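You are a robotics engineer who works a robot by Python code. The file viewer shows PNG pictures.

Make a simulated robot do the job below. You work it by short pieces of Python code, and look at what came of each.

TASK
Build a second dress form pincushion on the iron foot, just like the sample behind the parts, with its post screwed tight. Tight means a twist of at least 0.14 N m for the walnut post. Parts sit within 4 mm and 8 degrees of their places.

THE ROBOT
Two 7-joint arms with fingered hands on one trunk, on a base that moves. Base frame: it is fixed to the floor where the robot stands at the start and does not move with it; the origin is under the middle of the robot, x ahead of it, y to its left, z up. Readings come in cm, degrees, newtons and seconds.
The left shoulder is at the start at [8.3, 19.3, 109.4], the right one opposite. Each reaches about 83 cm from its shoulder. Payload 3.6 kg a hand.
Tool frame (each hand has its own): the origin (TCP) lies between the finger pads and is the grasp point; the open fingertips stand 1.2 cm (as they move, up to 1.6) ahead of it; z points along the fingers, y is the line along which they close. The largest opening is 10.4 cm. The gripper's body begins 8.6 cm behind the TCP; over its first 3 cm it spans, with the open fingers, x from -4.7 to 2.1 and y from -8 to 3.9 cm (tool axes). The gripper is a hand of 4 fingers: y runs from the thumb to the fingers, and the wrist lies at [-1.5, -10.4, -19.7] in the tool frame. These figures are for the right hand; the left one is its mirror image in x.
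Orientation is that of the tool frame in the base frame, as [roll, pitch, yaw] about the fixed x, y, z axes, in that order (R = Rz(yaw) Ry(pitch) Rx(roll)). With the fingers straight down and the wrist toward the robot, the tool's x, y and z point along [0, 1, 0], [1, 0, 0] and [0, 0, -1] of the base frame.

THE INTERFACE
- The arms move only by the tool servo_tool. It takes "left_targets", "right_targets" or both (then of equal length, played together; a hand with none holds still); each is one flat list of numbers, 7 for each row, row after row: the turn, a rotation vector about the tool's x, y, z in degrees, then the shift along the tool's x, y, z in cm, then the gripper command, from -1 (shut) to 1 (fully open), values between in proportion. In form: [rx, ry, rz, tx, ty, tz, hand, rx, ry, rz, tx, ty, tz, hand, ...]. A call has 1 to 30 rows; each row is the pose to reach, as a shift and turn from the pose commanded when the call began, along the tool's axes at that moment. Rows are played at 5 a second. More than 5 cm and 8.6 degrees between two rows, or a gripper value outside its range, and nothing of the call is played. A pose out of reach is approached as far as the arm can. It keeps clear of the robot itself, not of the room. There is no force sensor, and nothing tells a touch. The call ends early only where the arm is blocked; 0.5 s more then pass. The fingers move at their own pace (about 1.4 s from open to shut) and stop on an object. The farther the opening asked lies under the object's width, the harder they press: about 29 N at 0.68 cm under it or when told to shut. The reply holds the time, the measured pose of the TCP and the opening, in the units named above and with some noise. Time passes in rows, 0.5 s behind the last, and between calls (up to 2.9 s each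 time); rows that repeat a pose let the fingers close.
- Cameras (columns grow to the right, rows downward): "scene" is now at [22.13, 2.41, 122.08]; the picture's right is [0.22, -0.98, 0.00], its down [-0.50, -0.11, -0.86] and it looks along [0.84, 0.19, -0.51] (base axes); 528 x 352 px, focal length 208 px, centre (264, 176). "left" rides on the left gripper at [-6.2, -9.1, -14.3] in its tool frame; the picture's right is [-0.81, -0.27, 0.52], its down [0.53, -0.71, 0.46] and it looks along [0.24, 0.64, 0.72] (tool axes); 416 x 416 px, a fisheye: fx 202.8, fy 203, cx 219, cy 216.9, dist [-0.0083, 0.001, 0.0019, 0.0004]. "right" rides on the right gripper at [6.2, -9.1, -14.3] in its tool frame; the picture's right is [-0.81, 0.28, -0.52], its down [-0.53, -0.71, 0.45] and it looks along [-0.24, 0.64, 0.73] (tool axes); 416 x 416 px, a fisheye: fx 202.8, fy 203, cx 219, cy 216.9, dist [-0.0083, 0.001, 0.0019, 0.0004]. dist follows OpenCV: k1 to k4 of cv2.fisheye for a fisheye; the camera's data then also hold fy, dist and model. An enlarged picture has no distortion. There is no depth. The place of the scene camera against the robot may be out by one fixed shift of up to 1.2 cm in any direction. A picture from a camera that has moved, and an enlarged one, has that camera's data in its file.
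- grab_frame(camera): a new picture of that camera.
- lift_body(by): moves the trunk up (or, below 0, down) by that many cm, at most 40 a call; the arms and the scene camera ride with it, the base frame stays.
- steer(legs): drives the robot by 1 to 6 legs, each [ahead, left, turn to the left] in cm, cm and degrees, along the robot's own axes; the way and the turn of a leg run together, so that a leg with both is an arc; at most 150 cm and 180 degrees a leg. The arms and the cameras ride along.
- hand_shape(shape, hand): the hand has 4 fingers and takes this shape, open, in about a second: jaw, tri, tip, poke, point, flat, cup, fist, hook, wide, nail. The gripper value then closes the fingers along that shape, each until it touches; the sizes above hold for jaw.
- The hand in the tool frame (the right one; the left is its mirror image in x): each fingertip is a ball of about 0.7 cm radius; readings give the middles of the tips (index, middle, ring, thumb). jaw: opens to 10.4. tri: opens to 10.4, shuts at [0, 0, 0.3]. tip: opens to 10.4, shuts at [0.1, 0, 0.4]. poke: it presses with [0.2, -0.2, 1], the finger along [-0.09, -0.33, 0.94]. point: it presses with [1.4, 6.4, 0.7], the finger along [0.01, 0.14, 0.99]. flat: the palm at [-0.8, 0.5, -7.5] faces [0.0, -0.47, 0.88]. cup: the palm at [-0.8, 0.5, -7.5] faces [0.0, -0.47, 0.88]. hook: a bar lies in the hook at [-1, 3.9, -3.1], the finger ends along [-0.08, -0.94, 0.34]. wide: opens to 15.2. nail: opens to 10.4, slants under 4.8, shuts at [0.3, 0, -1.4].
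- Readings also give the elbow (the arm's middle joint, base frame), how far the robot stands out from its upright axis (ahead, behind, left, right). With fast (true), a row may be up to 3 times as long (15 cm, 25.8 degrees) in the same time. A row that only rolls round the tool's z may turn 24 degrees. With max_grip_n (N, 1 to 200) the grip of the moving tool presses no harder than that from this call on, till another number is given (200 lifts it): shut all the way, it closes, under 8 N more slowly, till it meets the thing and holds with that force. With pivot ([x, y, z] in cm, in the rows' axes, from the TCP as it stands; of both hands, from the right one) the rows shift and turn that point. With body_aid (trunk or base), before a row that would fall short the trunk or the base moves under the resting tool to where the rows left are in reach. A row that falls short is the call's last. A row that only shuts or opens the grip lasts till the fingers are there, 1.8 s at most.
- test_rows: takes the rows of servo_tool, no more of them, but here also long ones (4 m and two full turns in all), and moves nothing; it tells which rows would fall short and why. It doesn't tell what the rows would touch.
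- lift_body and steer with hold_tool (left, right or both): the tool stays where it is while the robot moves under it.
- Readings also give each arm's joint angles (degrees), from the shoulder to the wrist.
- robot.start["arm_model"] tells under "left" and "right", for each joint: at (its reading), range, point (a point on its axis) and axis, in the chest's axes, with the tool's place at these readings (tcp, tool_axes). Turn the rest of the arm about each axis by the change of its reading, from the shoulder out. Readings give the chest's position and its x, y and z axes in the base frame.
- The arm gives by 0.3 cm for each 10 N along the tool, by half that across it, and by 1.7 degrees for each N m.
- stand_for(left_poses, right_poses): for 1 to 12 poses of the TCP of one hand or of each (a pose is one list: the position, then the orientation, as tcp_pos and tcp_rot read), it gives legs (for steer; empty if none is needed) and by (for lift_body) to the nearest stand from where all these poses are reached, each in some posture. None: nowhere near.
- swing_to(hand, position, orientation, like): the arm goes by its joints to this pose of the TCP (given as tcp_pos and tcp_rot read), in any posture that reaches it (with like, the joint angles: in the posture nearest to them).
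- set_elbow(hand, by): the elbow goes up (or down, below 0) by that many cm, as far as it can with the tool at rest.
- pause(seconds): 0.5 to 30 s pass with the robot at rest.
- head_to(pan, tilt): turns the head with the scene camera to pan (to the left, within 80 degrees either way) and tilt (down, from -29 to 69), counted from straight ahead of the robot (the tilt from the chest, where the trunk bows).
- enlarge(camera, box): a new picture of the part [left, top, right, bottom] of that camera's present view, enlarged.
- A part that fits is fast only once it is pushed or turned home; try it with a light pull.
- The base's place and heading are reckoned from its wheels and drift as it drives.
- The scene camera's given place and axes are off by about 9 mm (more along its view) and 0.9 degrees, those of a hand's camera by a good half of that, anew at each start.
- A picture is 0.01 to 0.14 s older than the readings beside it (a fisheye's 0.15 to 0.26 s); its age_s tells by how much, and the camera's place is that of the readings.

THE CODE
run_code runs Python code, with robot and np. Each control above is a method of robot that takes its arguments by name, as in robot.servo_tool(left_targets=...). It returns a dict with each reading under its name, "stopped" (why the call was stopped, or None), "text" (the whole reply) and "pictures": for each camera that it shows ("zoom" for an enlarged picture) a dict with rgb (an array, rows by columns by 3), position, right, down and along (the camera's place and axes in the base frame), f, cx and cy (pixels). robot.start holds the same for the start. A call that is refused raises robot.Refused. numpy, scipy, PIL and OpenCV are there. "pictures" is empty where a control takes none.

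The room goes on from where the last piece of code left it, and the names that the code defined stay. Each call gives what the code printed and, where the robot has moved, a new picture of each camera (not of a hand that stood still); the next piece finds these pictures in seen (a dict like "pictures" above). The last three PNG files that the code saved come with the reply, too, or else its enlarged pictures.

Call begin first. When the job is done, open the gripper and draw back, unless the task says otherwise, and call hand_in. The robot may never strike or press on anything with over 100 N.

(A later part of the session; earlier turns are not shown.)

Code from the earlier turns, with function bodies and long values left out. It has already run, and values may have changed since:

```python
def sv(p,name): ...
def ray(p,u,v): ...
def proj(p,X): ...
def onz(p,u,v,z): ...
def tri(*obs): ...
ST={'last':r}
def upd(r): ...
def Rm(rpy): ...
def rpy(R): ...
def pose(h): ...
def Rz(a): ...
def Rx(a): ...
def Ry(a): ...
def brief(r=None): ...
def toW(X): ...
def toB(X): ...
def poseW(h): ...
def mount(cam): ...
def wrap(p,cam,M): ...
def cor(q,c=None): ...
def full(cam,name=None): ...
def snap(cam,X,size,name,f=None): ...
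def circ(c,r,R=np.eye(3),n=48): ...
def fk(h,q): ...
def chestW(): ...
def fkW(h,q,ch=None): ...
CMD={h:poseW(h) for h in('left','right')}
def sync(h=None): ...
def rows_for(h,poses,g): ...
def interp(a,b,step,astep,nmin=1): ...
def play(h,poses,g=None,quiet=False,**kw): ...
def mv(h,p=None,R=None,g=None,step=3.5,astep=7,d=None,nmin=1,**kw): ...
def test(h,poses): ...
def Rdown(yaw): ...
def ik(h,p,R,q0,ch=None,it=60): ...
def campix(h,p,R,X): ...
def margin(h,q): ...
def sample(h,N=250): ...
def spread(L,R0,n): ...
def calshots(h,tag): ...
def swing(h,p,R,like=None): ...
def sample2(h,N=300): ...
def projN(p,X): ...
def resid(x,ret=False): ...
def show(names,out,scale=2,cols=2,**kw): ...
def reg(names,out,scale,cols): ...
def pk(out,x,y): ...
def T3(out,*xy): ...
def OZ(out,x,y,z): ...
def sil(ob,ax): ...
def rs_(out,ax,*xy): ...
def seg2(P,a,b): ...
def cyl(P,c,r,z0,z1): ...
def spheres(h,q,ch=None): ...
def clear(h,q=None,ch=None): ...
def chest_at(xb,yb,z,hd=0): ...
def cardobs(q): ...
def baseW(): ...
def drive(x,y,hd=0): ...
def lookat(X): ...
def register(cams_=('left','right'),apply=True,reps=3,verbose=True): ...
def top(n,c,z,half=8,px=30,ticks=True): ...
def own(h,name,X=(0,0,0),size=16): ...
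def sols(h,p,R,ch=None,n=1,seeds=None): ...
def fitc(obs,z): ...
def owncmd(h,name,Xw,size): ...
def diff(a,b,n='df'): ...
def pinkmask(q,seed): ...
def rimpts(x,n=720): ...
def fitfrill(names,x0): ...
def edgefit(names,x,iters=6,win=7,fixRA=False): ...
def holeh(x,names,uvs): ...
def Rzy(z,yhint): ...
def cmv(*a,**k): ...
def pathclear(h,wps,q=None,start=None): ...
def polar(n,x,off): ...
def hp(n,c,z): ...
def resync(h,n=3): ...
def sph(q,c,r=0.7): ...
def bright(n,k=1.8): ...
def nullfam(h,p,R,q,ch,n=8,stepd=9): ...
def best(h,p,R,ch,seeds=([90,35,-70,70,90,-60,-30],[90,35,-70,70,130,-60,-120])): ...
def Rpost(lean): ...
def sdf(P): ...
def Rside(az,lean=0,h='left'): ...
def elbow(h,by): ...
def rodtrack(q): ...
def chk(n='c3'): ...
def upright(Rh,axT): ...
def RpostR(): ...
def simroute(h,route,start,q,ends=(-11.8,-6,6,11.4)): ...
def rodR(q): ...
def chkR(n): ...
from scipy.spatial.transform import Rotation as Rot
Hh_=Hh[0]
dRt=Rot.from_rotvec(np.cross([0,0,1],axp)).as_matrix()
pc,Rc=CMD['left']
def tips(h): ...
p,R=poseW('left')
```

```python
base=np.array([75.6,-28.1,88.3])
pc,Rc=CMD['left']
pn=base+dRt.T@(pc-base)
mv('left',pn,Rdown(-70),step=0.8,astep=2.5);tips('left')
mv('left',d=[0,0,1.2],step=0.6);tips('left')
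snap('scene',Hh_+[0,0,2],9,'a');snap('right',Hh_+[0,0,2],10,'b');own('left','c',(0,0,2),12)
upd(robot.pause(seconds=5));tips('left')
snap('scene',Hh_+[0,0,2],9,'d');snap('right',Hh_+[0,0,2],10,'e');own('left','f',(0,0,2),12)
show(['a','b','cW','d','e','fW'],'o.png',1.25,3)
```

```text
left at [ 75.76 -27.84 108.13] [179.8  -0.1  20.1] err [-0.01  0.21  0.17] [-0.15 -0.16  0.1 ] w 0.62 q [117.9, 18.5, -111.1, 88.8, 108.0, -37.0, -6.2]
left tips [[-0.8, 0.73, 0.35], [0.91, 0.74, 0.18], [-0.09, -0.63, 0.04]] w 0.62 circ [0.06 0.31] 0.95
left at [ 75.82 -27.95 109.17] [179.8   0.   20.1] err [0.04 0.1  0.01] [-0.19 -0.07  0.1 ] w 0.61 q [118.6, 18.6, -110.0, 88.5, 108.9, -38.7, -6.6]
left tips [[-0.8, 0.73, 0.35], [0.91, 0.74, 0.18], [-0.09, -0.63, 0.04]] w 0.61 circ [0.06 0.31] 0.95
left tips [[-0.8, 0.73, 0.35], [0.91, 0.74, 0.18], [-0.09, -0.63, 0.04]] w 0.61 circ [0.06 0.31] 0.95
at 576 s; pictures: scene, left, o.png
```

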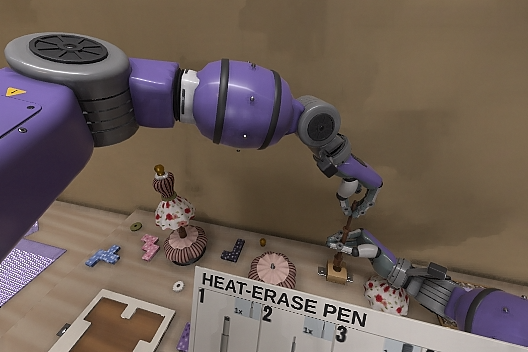

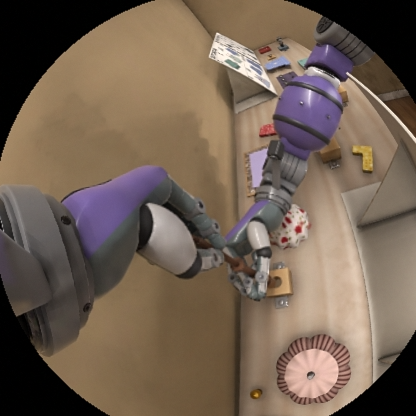

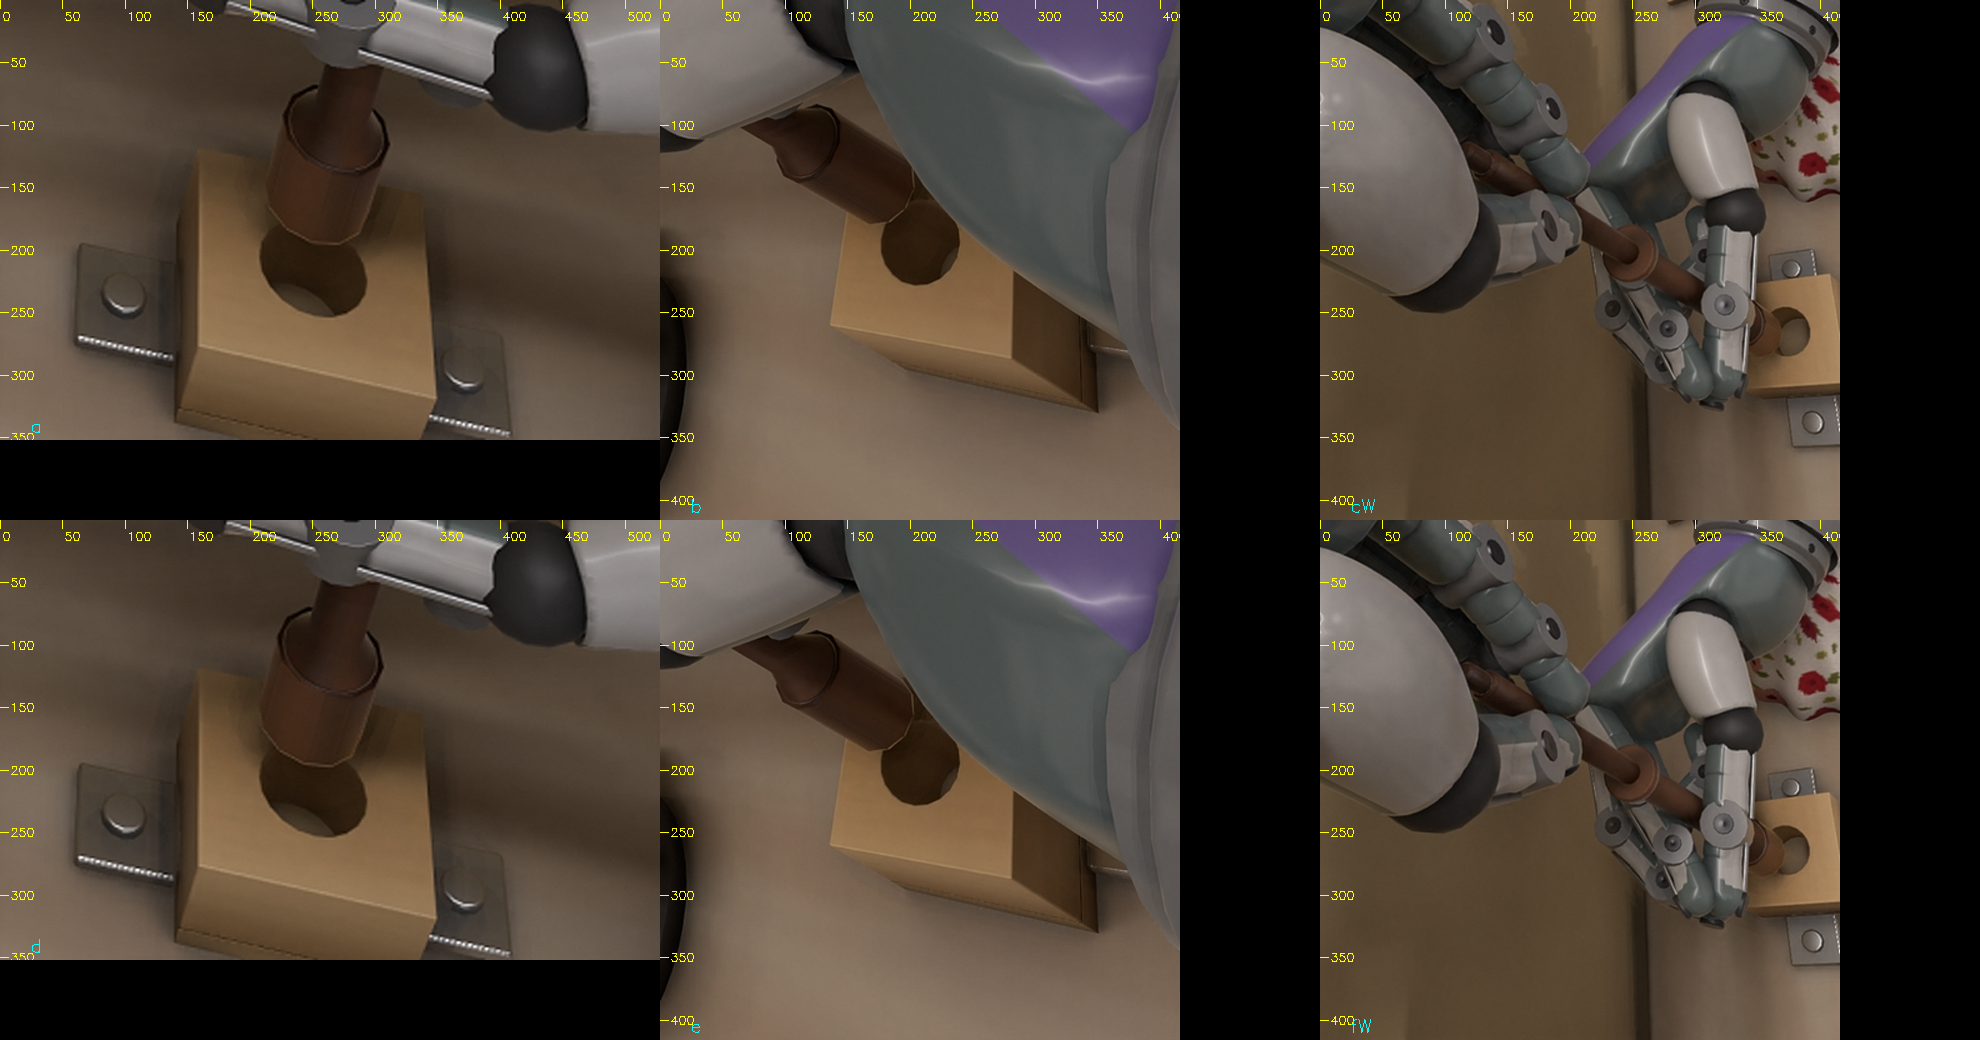

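```python
mv('right',g=-0.2,d=[0,-0.5,1.5],nmin=4)
pc,Rc=CMD['right']
cmv('right',pc+Rc@np.array([0,0,-6.0])+[0,0,1.0],step=1.5)
tips('left')
STUD=np.array([69.85,-12.8,93.0])
for yw in (0,15,30):
    w=[(np.array([75.8,-27.0,116.]),Rdown(-70)),(np.array([69.85,-12.8,116.]),Rdown(yw)),(np.array([69.85,-12.8,111.]),Rdown(yw)),(np.array([69.85,-12.8,111.]),Rdown(-100))]
    print(yw,pathclear('left',w))
    pl=[];a=CMD['left']
    for b in w: pl+=interp(a,b,5,15);a=b
    print(len(pl)); test('left',pl)
```

```text
right at [ 76.09 -26.44  99.27] [159.1 -89.  120.6] err [-0.1  -0.01  0.01] [-0.21  0.03 -0.1 ] w 2.62 q [63.1, 46.1, -84.9, 76.4, 19.7, 39.4, 128.4]
!! would be too near (1.6, 'hand', 'wall') at [ 77.21 -32.35 100.34]
Traceback (most recent call last):
  File "code123", line 3, in <module>
    cmv('right',pc+Rc@np.array([0,0,-6.0])+[0,0,1.0],step=1.5)
    ~~~^^^^^^^^^^^^^^^^^^^^^^^^^^^^^^^^^^^^^^^^^^^^^^^^^^^^^^^
  File "code63", line 4, in cmv
    if not _cmv(*a,**k): raise RuntimeError('move stopped')
                         ^^^^^^^^^^^^^^^^^^^^^^^^^^^^^^^^^^
RuntimeError: move stopped
at 577 s; pictures: scene, right
```

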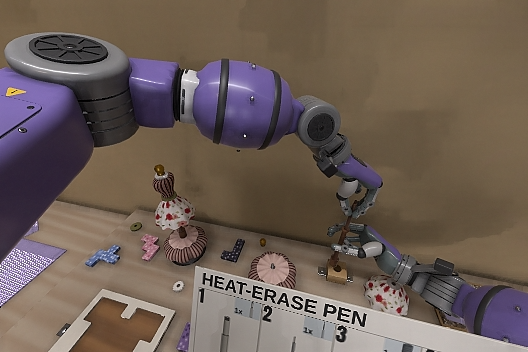

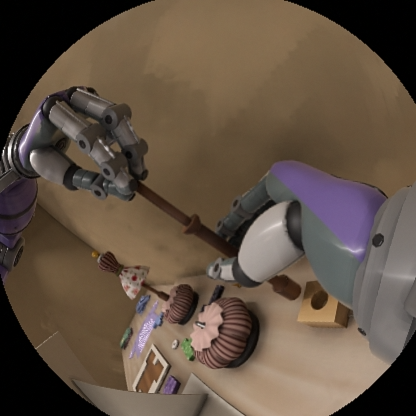

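```python
tips('left');print(ST['last']['right_fingertips'])
snap('scene',[75.8,-28,99],24,'a');snap('right',[75.8,-28,93],14,'b');own('left','c',(0,0,4),14)
show(['a','b','cW'],'o.png',1.25,3,marks=[[75.8,-28.3,z] for z in (89.5,92,103.5,109)])
```

```text
left tips [[-0.8, 0.73, 0.35], [0.91, 0.74, 0.18], [-0.09, -0.63, 0.04]] w 0.61 circ [0.06 0.31] 0.95
[[0.73, 2.11, 0.44], [-0.86, 2.37, 0.4], [-2.47, -0.66, -5.74], [0.04, -2.61, 0.25]]
at 577 s; pictures: o.png
```

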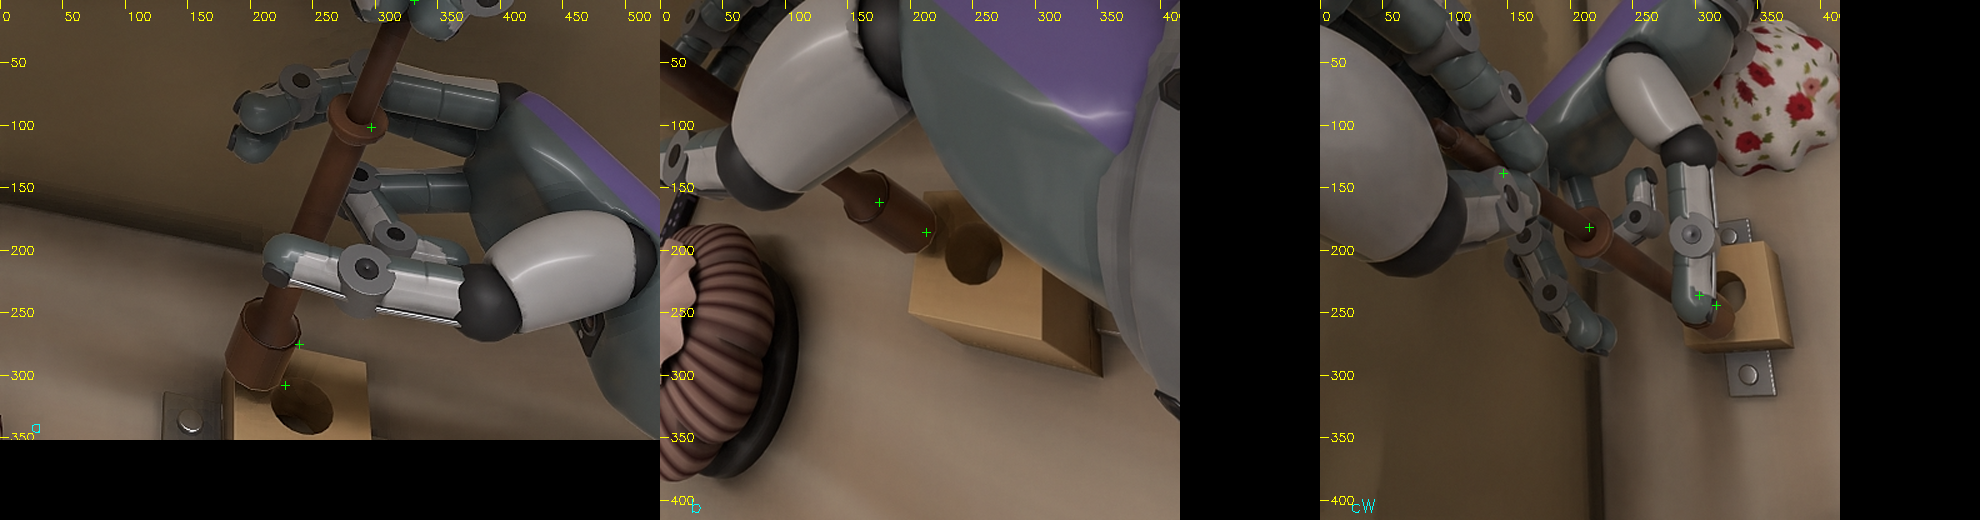

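```python
pc,Rc=CMD['right']
cmv('right',pc+[0,-6.5,1.0],step=1.5)
tips('left')
STUD=np.array([69.85,-12.8,93.0])
for yw in (0,15,30):
    w=[(np.array([75.8,-27.0,116.]),Rdown(-70)),(np.array([69.85,-12.8,116.]),Rdown(yw)),(np.array([69.85,-12.8,111.]),Rdown(yw)),(np.array([69.85,-12.8,111.]),Rdown(-100))]
    print(yw,pathclear('left',w))
    pl=[];a=CMD['left']
    for b in w: pl+=interp(a,b,5,15);a=b
    print(len(pl)); test('left',pl)
```

```text
right at [ 76.19 -33.04 100.19] [159.1 -89.  120.6] err [ 0.   -0.1  -0.07] [-0.21  0.03 -0.1 ] w 4.14 q [64.8, 52.0, -86.2, 73.2, 17.8, 47.8, 133.1] clear (2.7, 'hand', 'wall')
left tips [[-0.8, 0.73, 0.35], [0.91, 0.74, 0.18], [-0.09, -0.63, 0.04]] w 0.62 circ [0.06 0.31] 0.95
0 ((4.5, 'hand', 'wall', 39), 2)
15
15 ((4.5, 'hand', 'wall', 39), 1)
17
30 ((4.5, 'hand', 'wall', 39), 1)
19
at 579 s; pictures: scene, right
```

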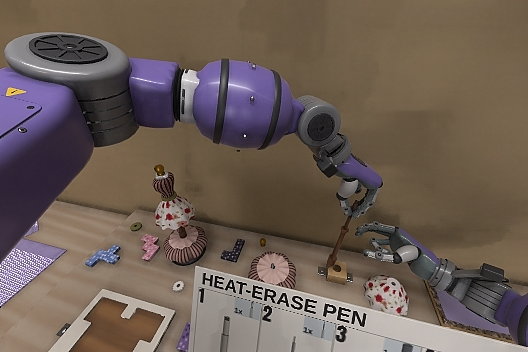

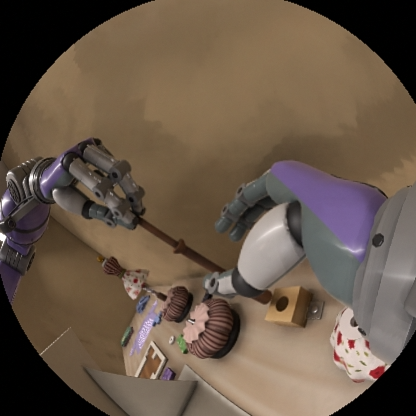

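```python
for yw in (0,15,30):
    w=[(np.array([75.8,-27.0,116.]),Rdown(-70)),(np.array([69.85,-12.8,116.]),Rdown(yw)),(np.array([69.85,-12.8,111.]),Rdown(yw)),(np.array([69.85,-12.8,111.]),Rdown(-100))]
    pl=[];a=CMD['left']
    for b in w: pl+=interp(a,b,5,15);a=b
    print(yw,len(pl),test('left',pl))
snap('scene',[75.8,-28,100],28,'a');snap('right',[75.8,-28,100],26,'b');own('left','c',(0,0,4),14)
show(['a','b','cW'],'o.png',1.25,3)
```

```text
0 15 every row is in reach
left fingertips at the last pose, as now bent (base frame): [[119.2, -1.0, 110.7], [120.7, -0.3, 110.8], [121.5, 1.6, 117.6], [119.1, 0.5, 110.9]]
15 17 every row is in reach
left fingertips at the last pose, as now bent (base frame): [[119.2, -1.0, 110.7], [120.7, -0.3, 110.8], [121.5, 1.6, 117.6], [119.1, 0.5, 110.9]]
30 19 every row is in reach
left fingertips at the last pose, as now bent (base frame): [[119.2, -1.0, 110.7], [120.7, -0.3, 110.8], [121.5, 1.6, 117.6], [119.1, 0.5, 110.9]]
at 579 s; pictures: scene, o.png
```

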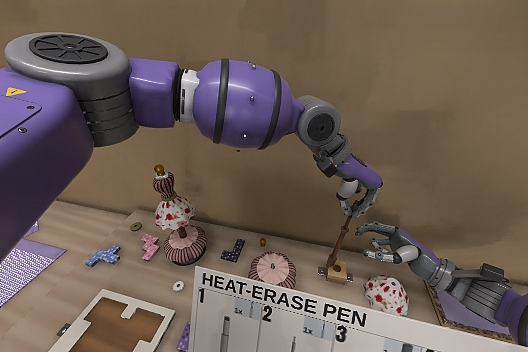

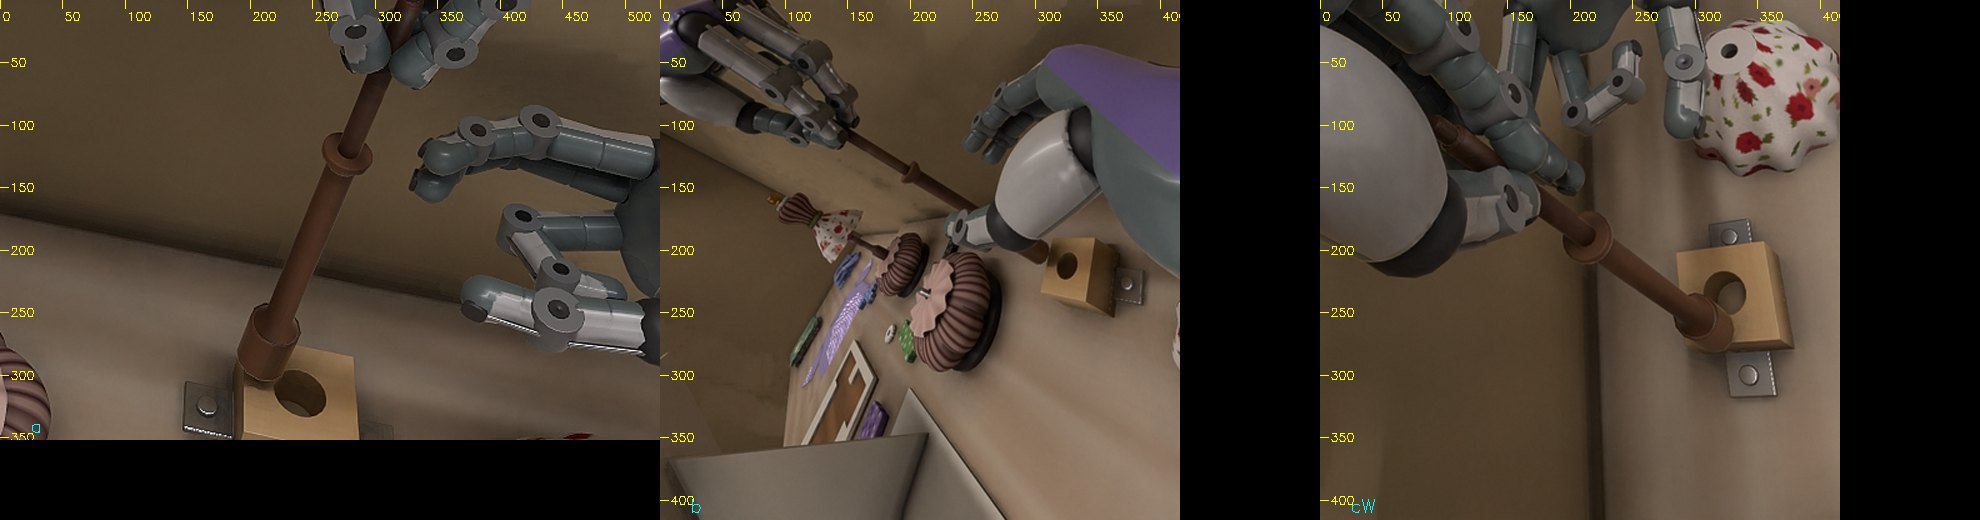

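```python
cmv('left',np.array([75.8,-27.5,116.]),Rdown(-70),step=2)
cmv('left',np.array([69.85,-12.8,116.]),Rdown(25),step=1.5,astep=7)
tips('left')
upd(robot.pause(seconds=0.5))
snap('scene',STUD+[0,0,2.5],9,'a');snap('right',STUD+[0,0,2.5],9,'b');snap('left',STUD+[0,0,2.5],9,'c')
snap('scene',STUD+[0,0,19],12,'d');snap('right',STUD+[0,0,19],12,'e');own('left','f',(0,0,3),12)
show(['a','b','c','d','e','fW'],'o.png',1.25,3)
```

```text
left at [ 75.77 -27.39 116.05] [179.9   0.   20.1] err [-0.03  0.11  0.05] [-0.09 -0.03  0.1 ] w 0.61 q [123.3, 20.2, -105.0, 87.4, 114.1, -46.5, -8.4] clear (4.5, 'hand', 'wall')
left at [ 69.74 -12.69 115.99] [-180.     0.1  115. ] err [-0.11  0.11 -0.01] [-0.09 -0.04 -0.  ] w 0.61 q [146.3, 23.8, -121.4, 121.8, 83.5, -76.8, 117.9] clear (11.2, 'hand', 'wall')
left tips [[-0.8, 0.73, 0.35], [0.91, 0.74, 0.18], [-0.09, -0.63, 0.04]] w 0.61 circ [0.06 0.31] 0.95
at 586 s; pictures: scene, left, o.png
```

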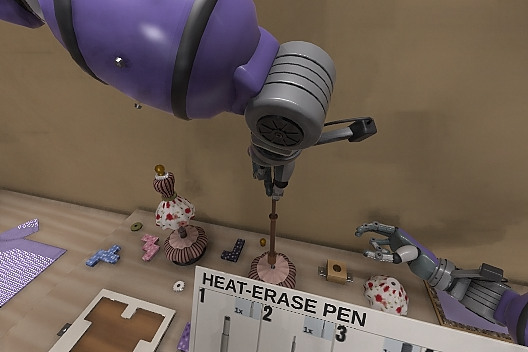

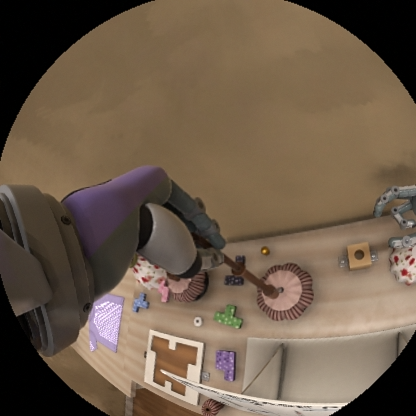

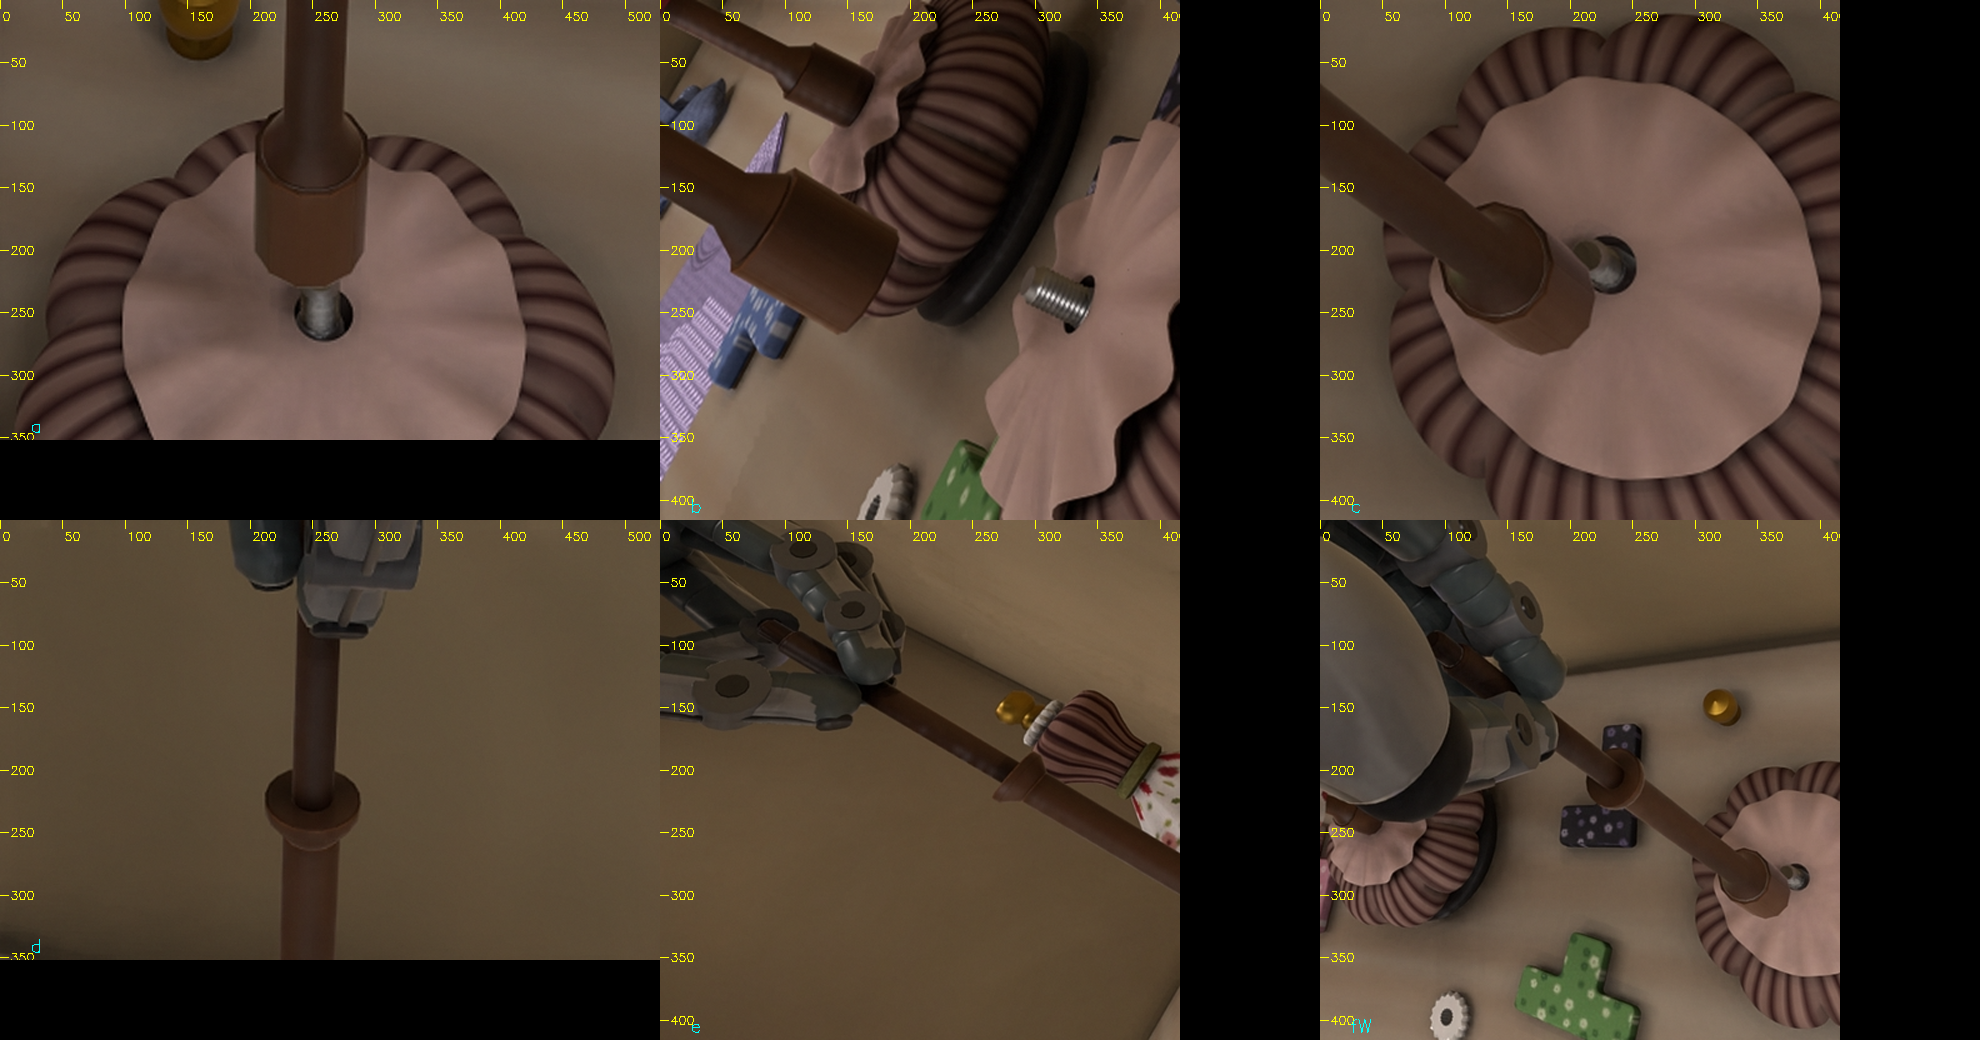

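```python
def rep(n,*pp):
    X,e=T3('o.png',*pp);print(n,X,e);return X
for lab,idx in (('sr',(0,1)),('rl',(1,2)),('all',(0,1,2))):
    print(lab)
    g=lambda L:[L[i] for i in idx]
    B=rep('B',*g([(309,240),(868,287),(1542,302)]));B2=rep('B2',*g([(311,147),(763,219),(1497,260)]))
    S=rep('S',*g([(321,285),(1034,284),(1587,253)]));S0=rep('S0',*g([(322,322),(1080,309),(1608,270)]))
    Fl=rep('F',*g([(313,800),(1014,776),(1615,776)]))
    print('off',B-S,'axis',(Fl-B)/np.linalg.norm(Fl-B))
print(poseW('left'))
```

```text
sr
B [ 68.55 -12.66  96.53] [0.16 0.16]
B2 [ 68.8  -12.61  99.13] [0.11 0.11]
S [ 69.84 -12.68  93.14] [0.09 0.09]
S0 [ 69.79 -12.73  91.94] [0.09 0.09]
F [ 69.67 -12.54 110.39] [0.09 0.09]
off [-1.29  0.02  3.39] axis [0.08 0.01 1.  ]
rl
B [ 68.49 -12.73  96.47] [0.08 0.08]
B2 [ 68.8  -12.76  99.11] [0.09 0.09]
S [ 69.88 -12.71  93.12] [0.13 0.13]
S0 [ 69.79 -12.79  91.92] [0.08 0.08]
F [ 69.68 -12.72 110.33] [0.08 0.08]
off [-1.39 -0.02  3.35] axis [0.09 0.   1.  ]
all
B [ 68.55 -12.7   96.53] [0.17 0.16 0.04]
B2 [ 68.84 -12.67  99.12] [0.12 0.13 0.09]
S [ 69.9  -12.69  93.13] [0.05 0.15 0.11]
S0 [ 69.82 -12.76  91.93] [0.08 0.11 0.06]
F [ 69.71 -12.63 110.36] [0.11 0.11 0.1 ]
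off [-1.35 -0.01  3.4 ] axis [0.08 0.01 1.  ]
(array([ 69.8 , -12.7 , 115.97]), array([[-0.42,  0.91, -0.  ],
       [ 0.91,  0.42,  0.  ],
       [ 0.  ,  0.  , -1.  ]]))
at 586 s; pictures: none, as the robot has not moved
```

```python
S=np.array([69.85,-12.70,93.13]);B=np.array([68.55,-12.68,96.5]);Fl=np.array([69.68,-12.6,110.36])
ax=(Fl-B)/np.linalg.norm(Fl-B);dR=Rot.from_rotvec(np.cross(ax,[0,0,1])).as_matrix()
p,R=poseW('left')
mv('left',S+[0,0,0.7]+dR@(p-B),dR@R,step=1.0,astep=2)
upd(robot.pause(seconds=0.5));tips('left')
def look3(X,sz=5,out='o.png',k=1.25):
    snap('scene',X,sz,'a');snap('right',X,sz,'b');snap('left',X,sz,'c')
    snap('scene',X+np.array([0,0,14.]),9,'d');snap('right',X+np.array([0,0,14.]),9,'e');own('left','f',(0,0,3),12)
    show(['a','b','c','d','e','fW'],out,k,3)
look3(S+[0,0,0.7]);print(poseW('left'))
```

```text
left at [ 69.6  -12.65 113.36] [175.5   1.3 114.8] err [0.09 0.18 0.02] [ 0.21 -0.06 -0.15] w 0.61 q [144.0, 21.7, -123.8, 126.4, 74.8, -77.4, 127.6]
left tips [[-0.8, 0.73, 0.35], [0.91, 0.74, 0.18], [-0.09, -0.63, 0.04]] w 0.61 circ [0.06 0.31] 0.95
(array([ 69.59, -12.66, 113.38]), array([[-0.42,  0.9 ,  0.08],
       [ 0.91,  0.42,  0.01],
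       [-0.02,  0.08, -1.  ]]))
at 587 s; pictures: scene, left, o.png
```

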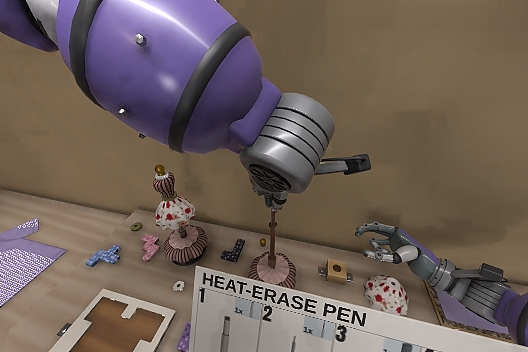

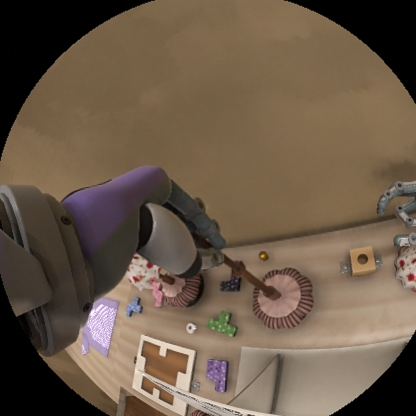

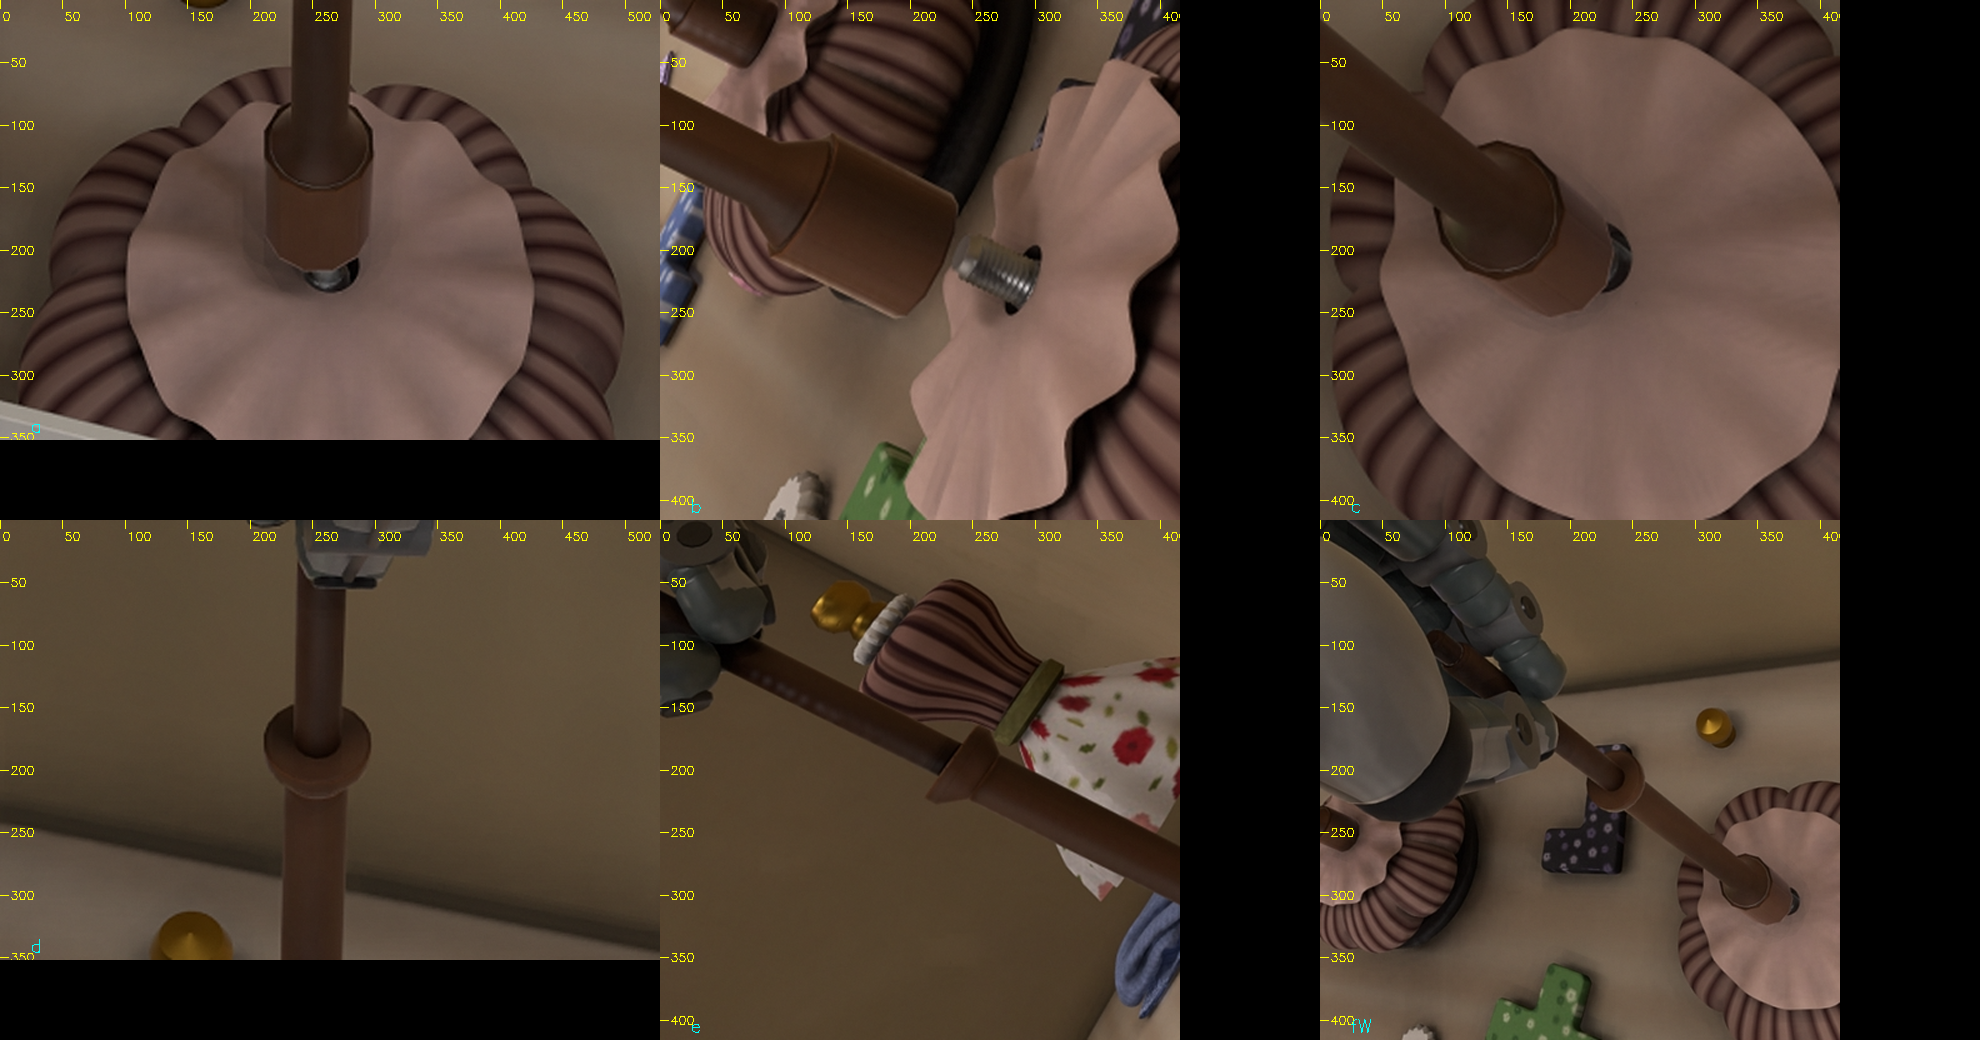

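```python
B=rep('B',(317.5,225),(931,259));S=rep('S',(327,240),(963,252));Fl=rep('F',(317,745),(953,764))
print('axis',(Fl-B)/np.linalg.norm(Fl-B))
mv('left',d=[0.32,-0.2,-0.1],nmin=2)
upd(robot.pause(seconds=0.5))
look3(S+[0,0,0.7]);print(poseW('left'))
```

```text
B [ 69.59 -12.53  93.76] [0.12 0.12]
S [ 69.79 -12.69  93.22] [0.01 0.01]
F [ 69.71 -12.5  107.74] [0.08 0.08]
axis [0.01 0.   1.  ]
left at [ 69.75 -12.94 113.23] [175.7   1.2 114.8] err [-0.08  0.09 -0.01] [ 0.22  0.17 -0.15] w 0.61 q [143.5, 21.4, -123.8, 125.6, 74.7, -77.3, 127.2]
(array([ 69.77, -12.96, 113.22]), array([[-0.42,  0.91,  0.08],
       [ 0.91,  0.42,  0.01],
       [-0.02,  0.08, -1.  ]]))
at 588 s; pictures: scene, left, o.png
```

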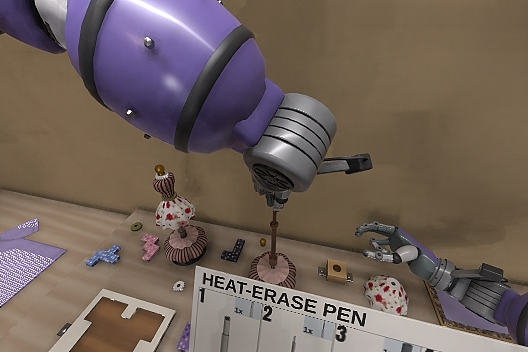

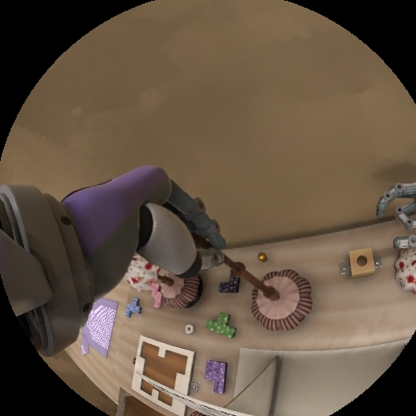

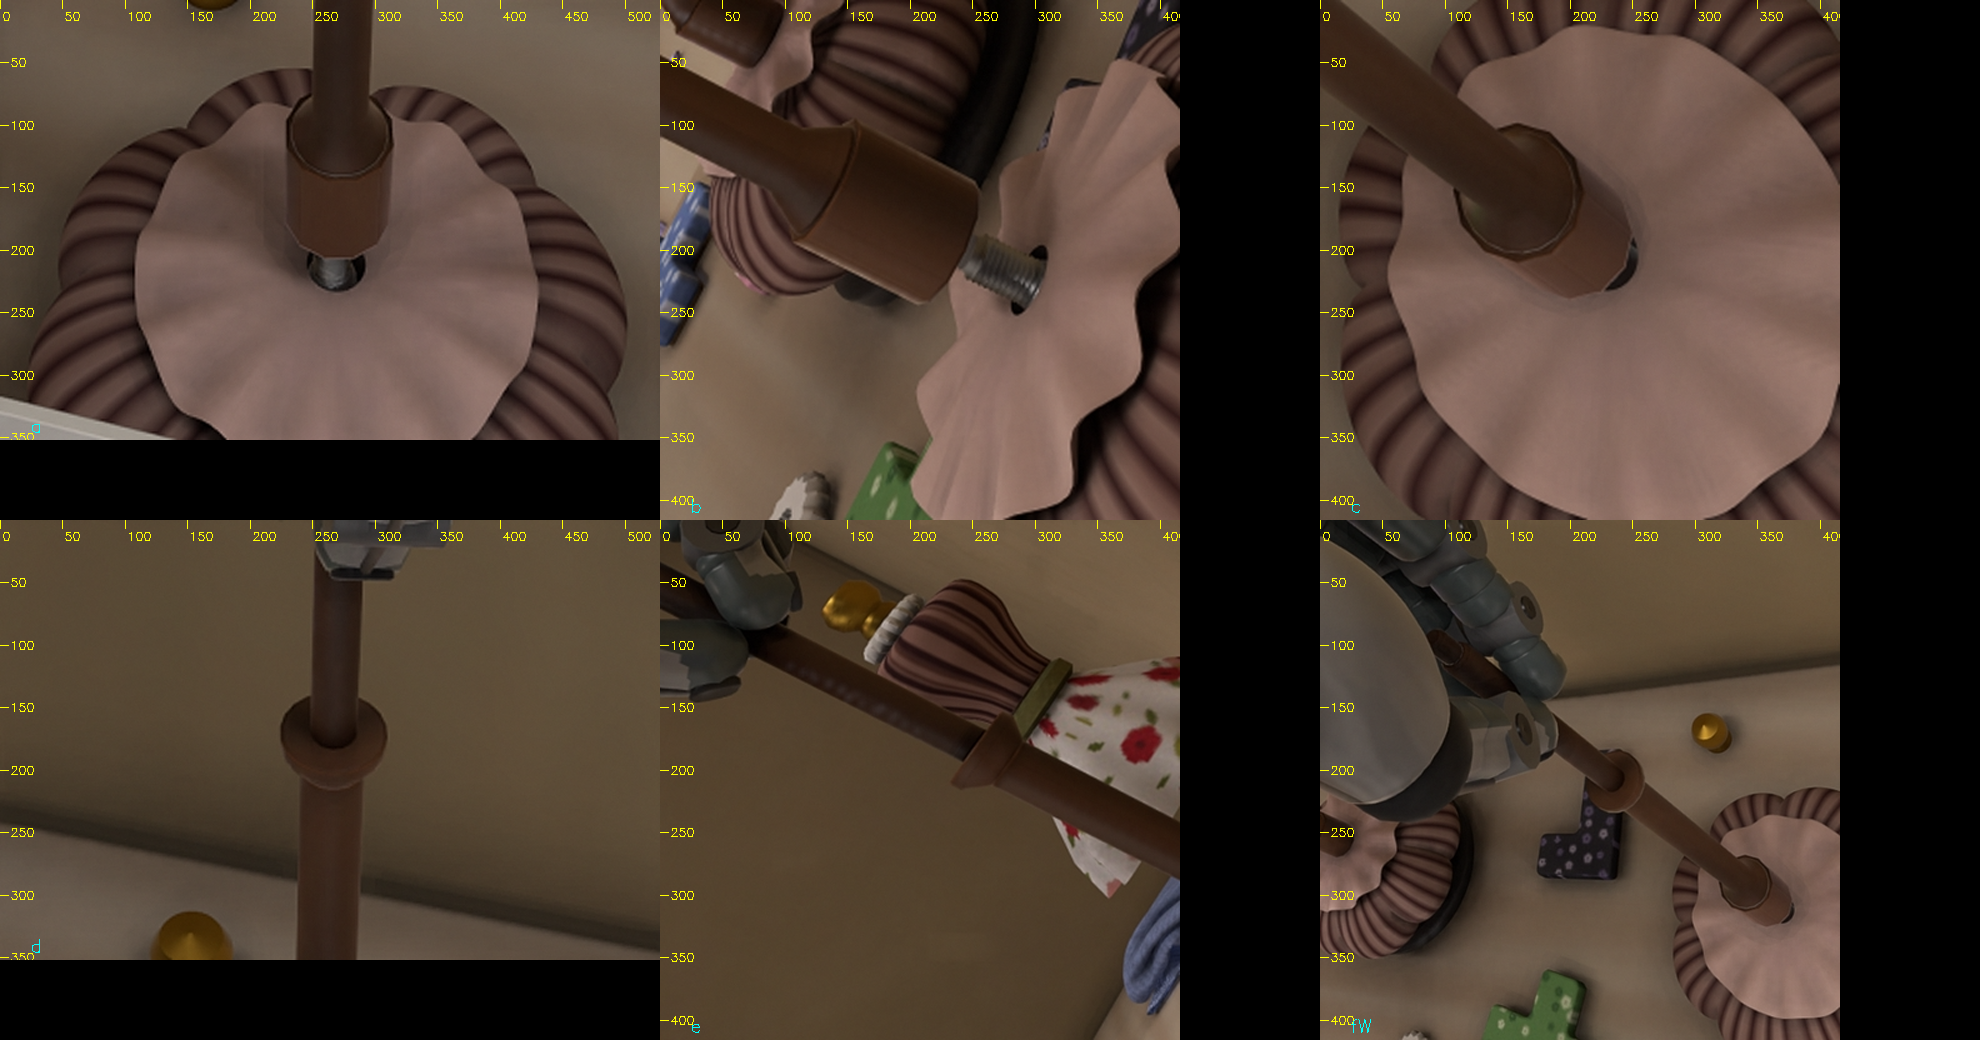

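```python
mv('left',d=[0.0,0.07,-0.55],nmin=3)
upd(robot.pause(seconds=0.5));tips('left')
look3(S+[0,0,0.7]);print(poseW('left'))
```

```text
left at [ 69.85 -12.81 112.69] [175.6   1.4 114.7] err [0.01 0.15 0.  ] [ 0.08 -0.01 -0.25] w 0.61 q [142.9, 21.3, -124.2, 125.8, 73.8, -77.2, 127.9]
left tips [[-0.8, 0.73, 0.35], [0.91, 0.74, 0.18], [-0.09, -0.63, 0.04]] w 0.61 circ [0.06 0.31] 0.95
(array([ 69.84, -12.81, 112.68]), array([[-0.42,  0.91,  0.08],
       [ 0.91,  0.42,  0.01],
       [-0.02,  0.08, -1.  ]]))
at 590 s; pictures: scene, left, o.png
```

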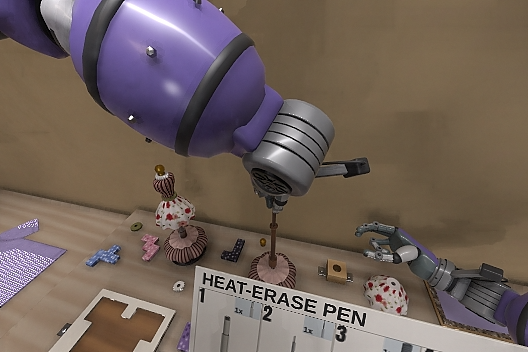

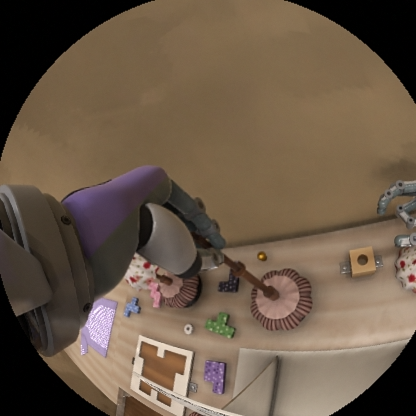

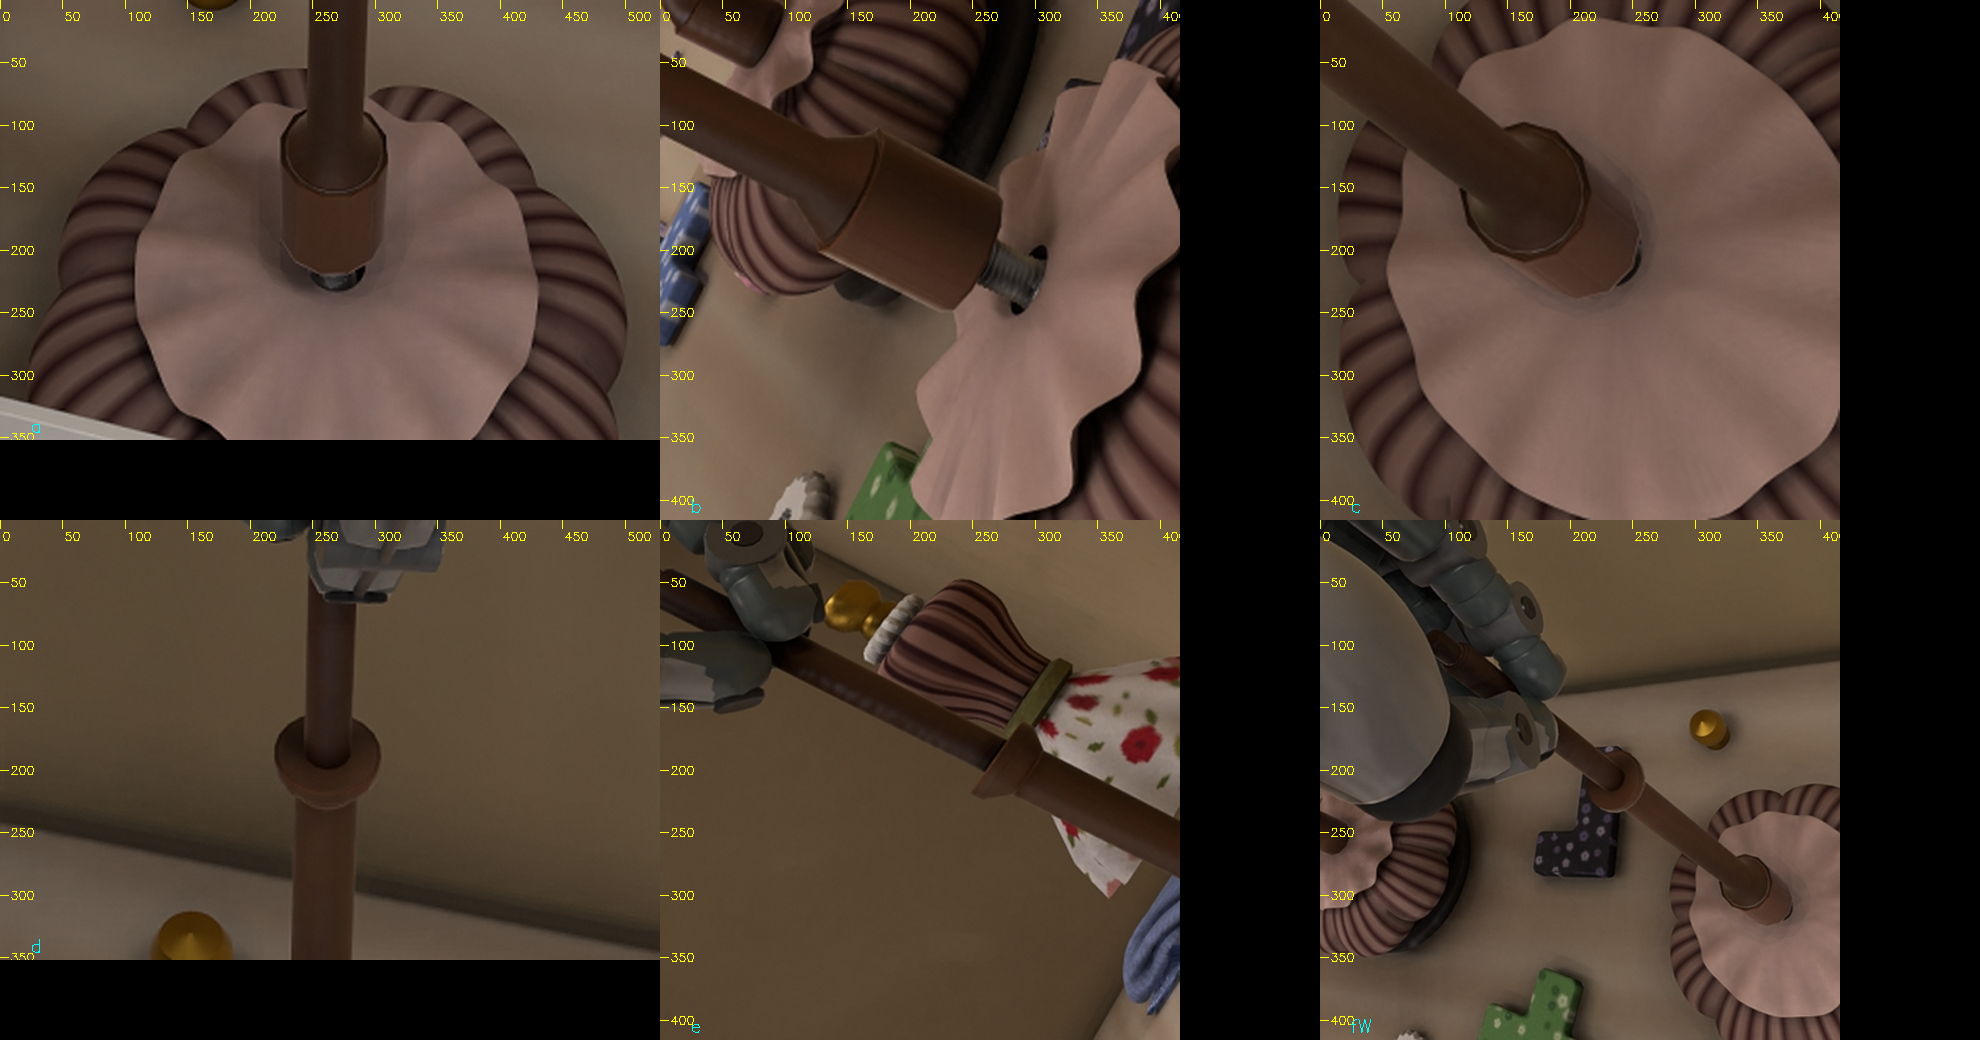

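```python
SX=S+[0,0,0.7]
snap('right',SX,5,'s0');own('left','l0',(0,0,3),12)
mv('left',d=[0,0,-0.3],nmin=2);snap('right',SX,5,'s1');own('left','l1',(0,0,3),12)
mv('left',d=[0,0,-0.3],nmin=2);snap('right',SX,5,'s2');own('left','l2',(0,0,3),12);tips('left')
show(['s0','s1','s2','l0W','l1W','l2W'],'o.png',1.25,3)
```

```text
left at [ 69.7  -12.74 112.38] [175.6   1.2 114.8] err [-0.13  0.22 -0.01] [ 0.26  0.08 -0.15] w 0.61 q [142.4, 21.2, -124.4, 125.8, 73.3, -77.2, 128.4]
left at [ 69.84 -12.87 112.09] [175.6   1.3 114.8] err [0.   0.09 0.  ] [ 0.17  0.03 -0.15] w 0.61 q [142.1, 21.0, -124.6, 125.9, 72.8, -77.2, 128.7]
left tips [[-0.8, 0.73, 0.35], [0.91, 0.74, 0.18], [-0.09, -0.63, 0.04]] w 0.61 circ [0.06 0.31] 0.95
at 591 s; pictures: scene, left, o.png
```

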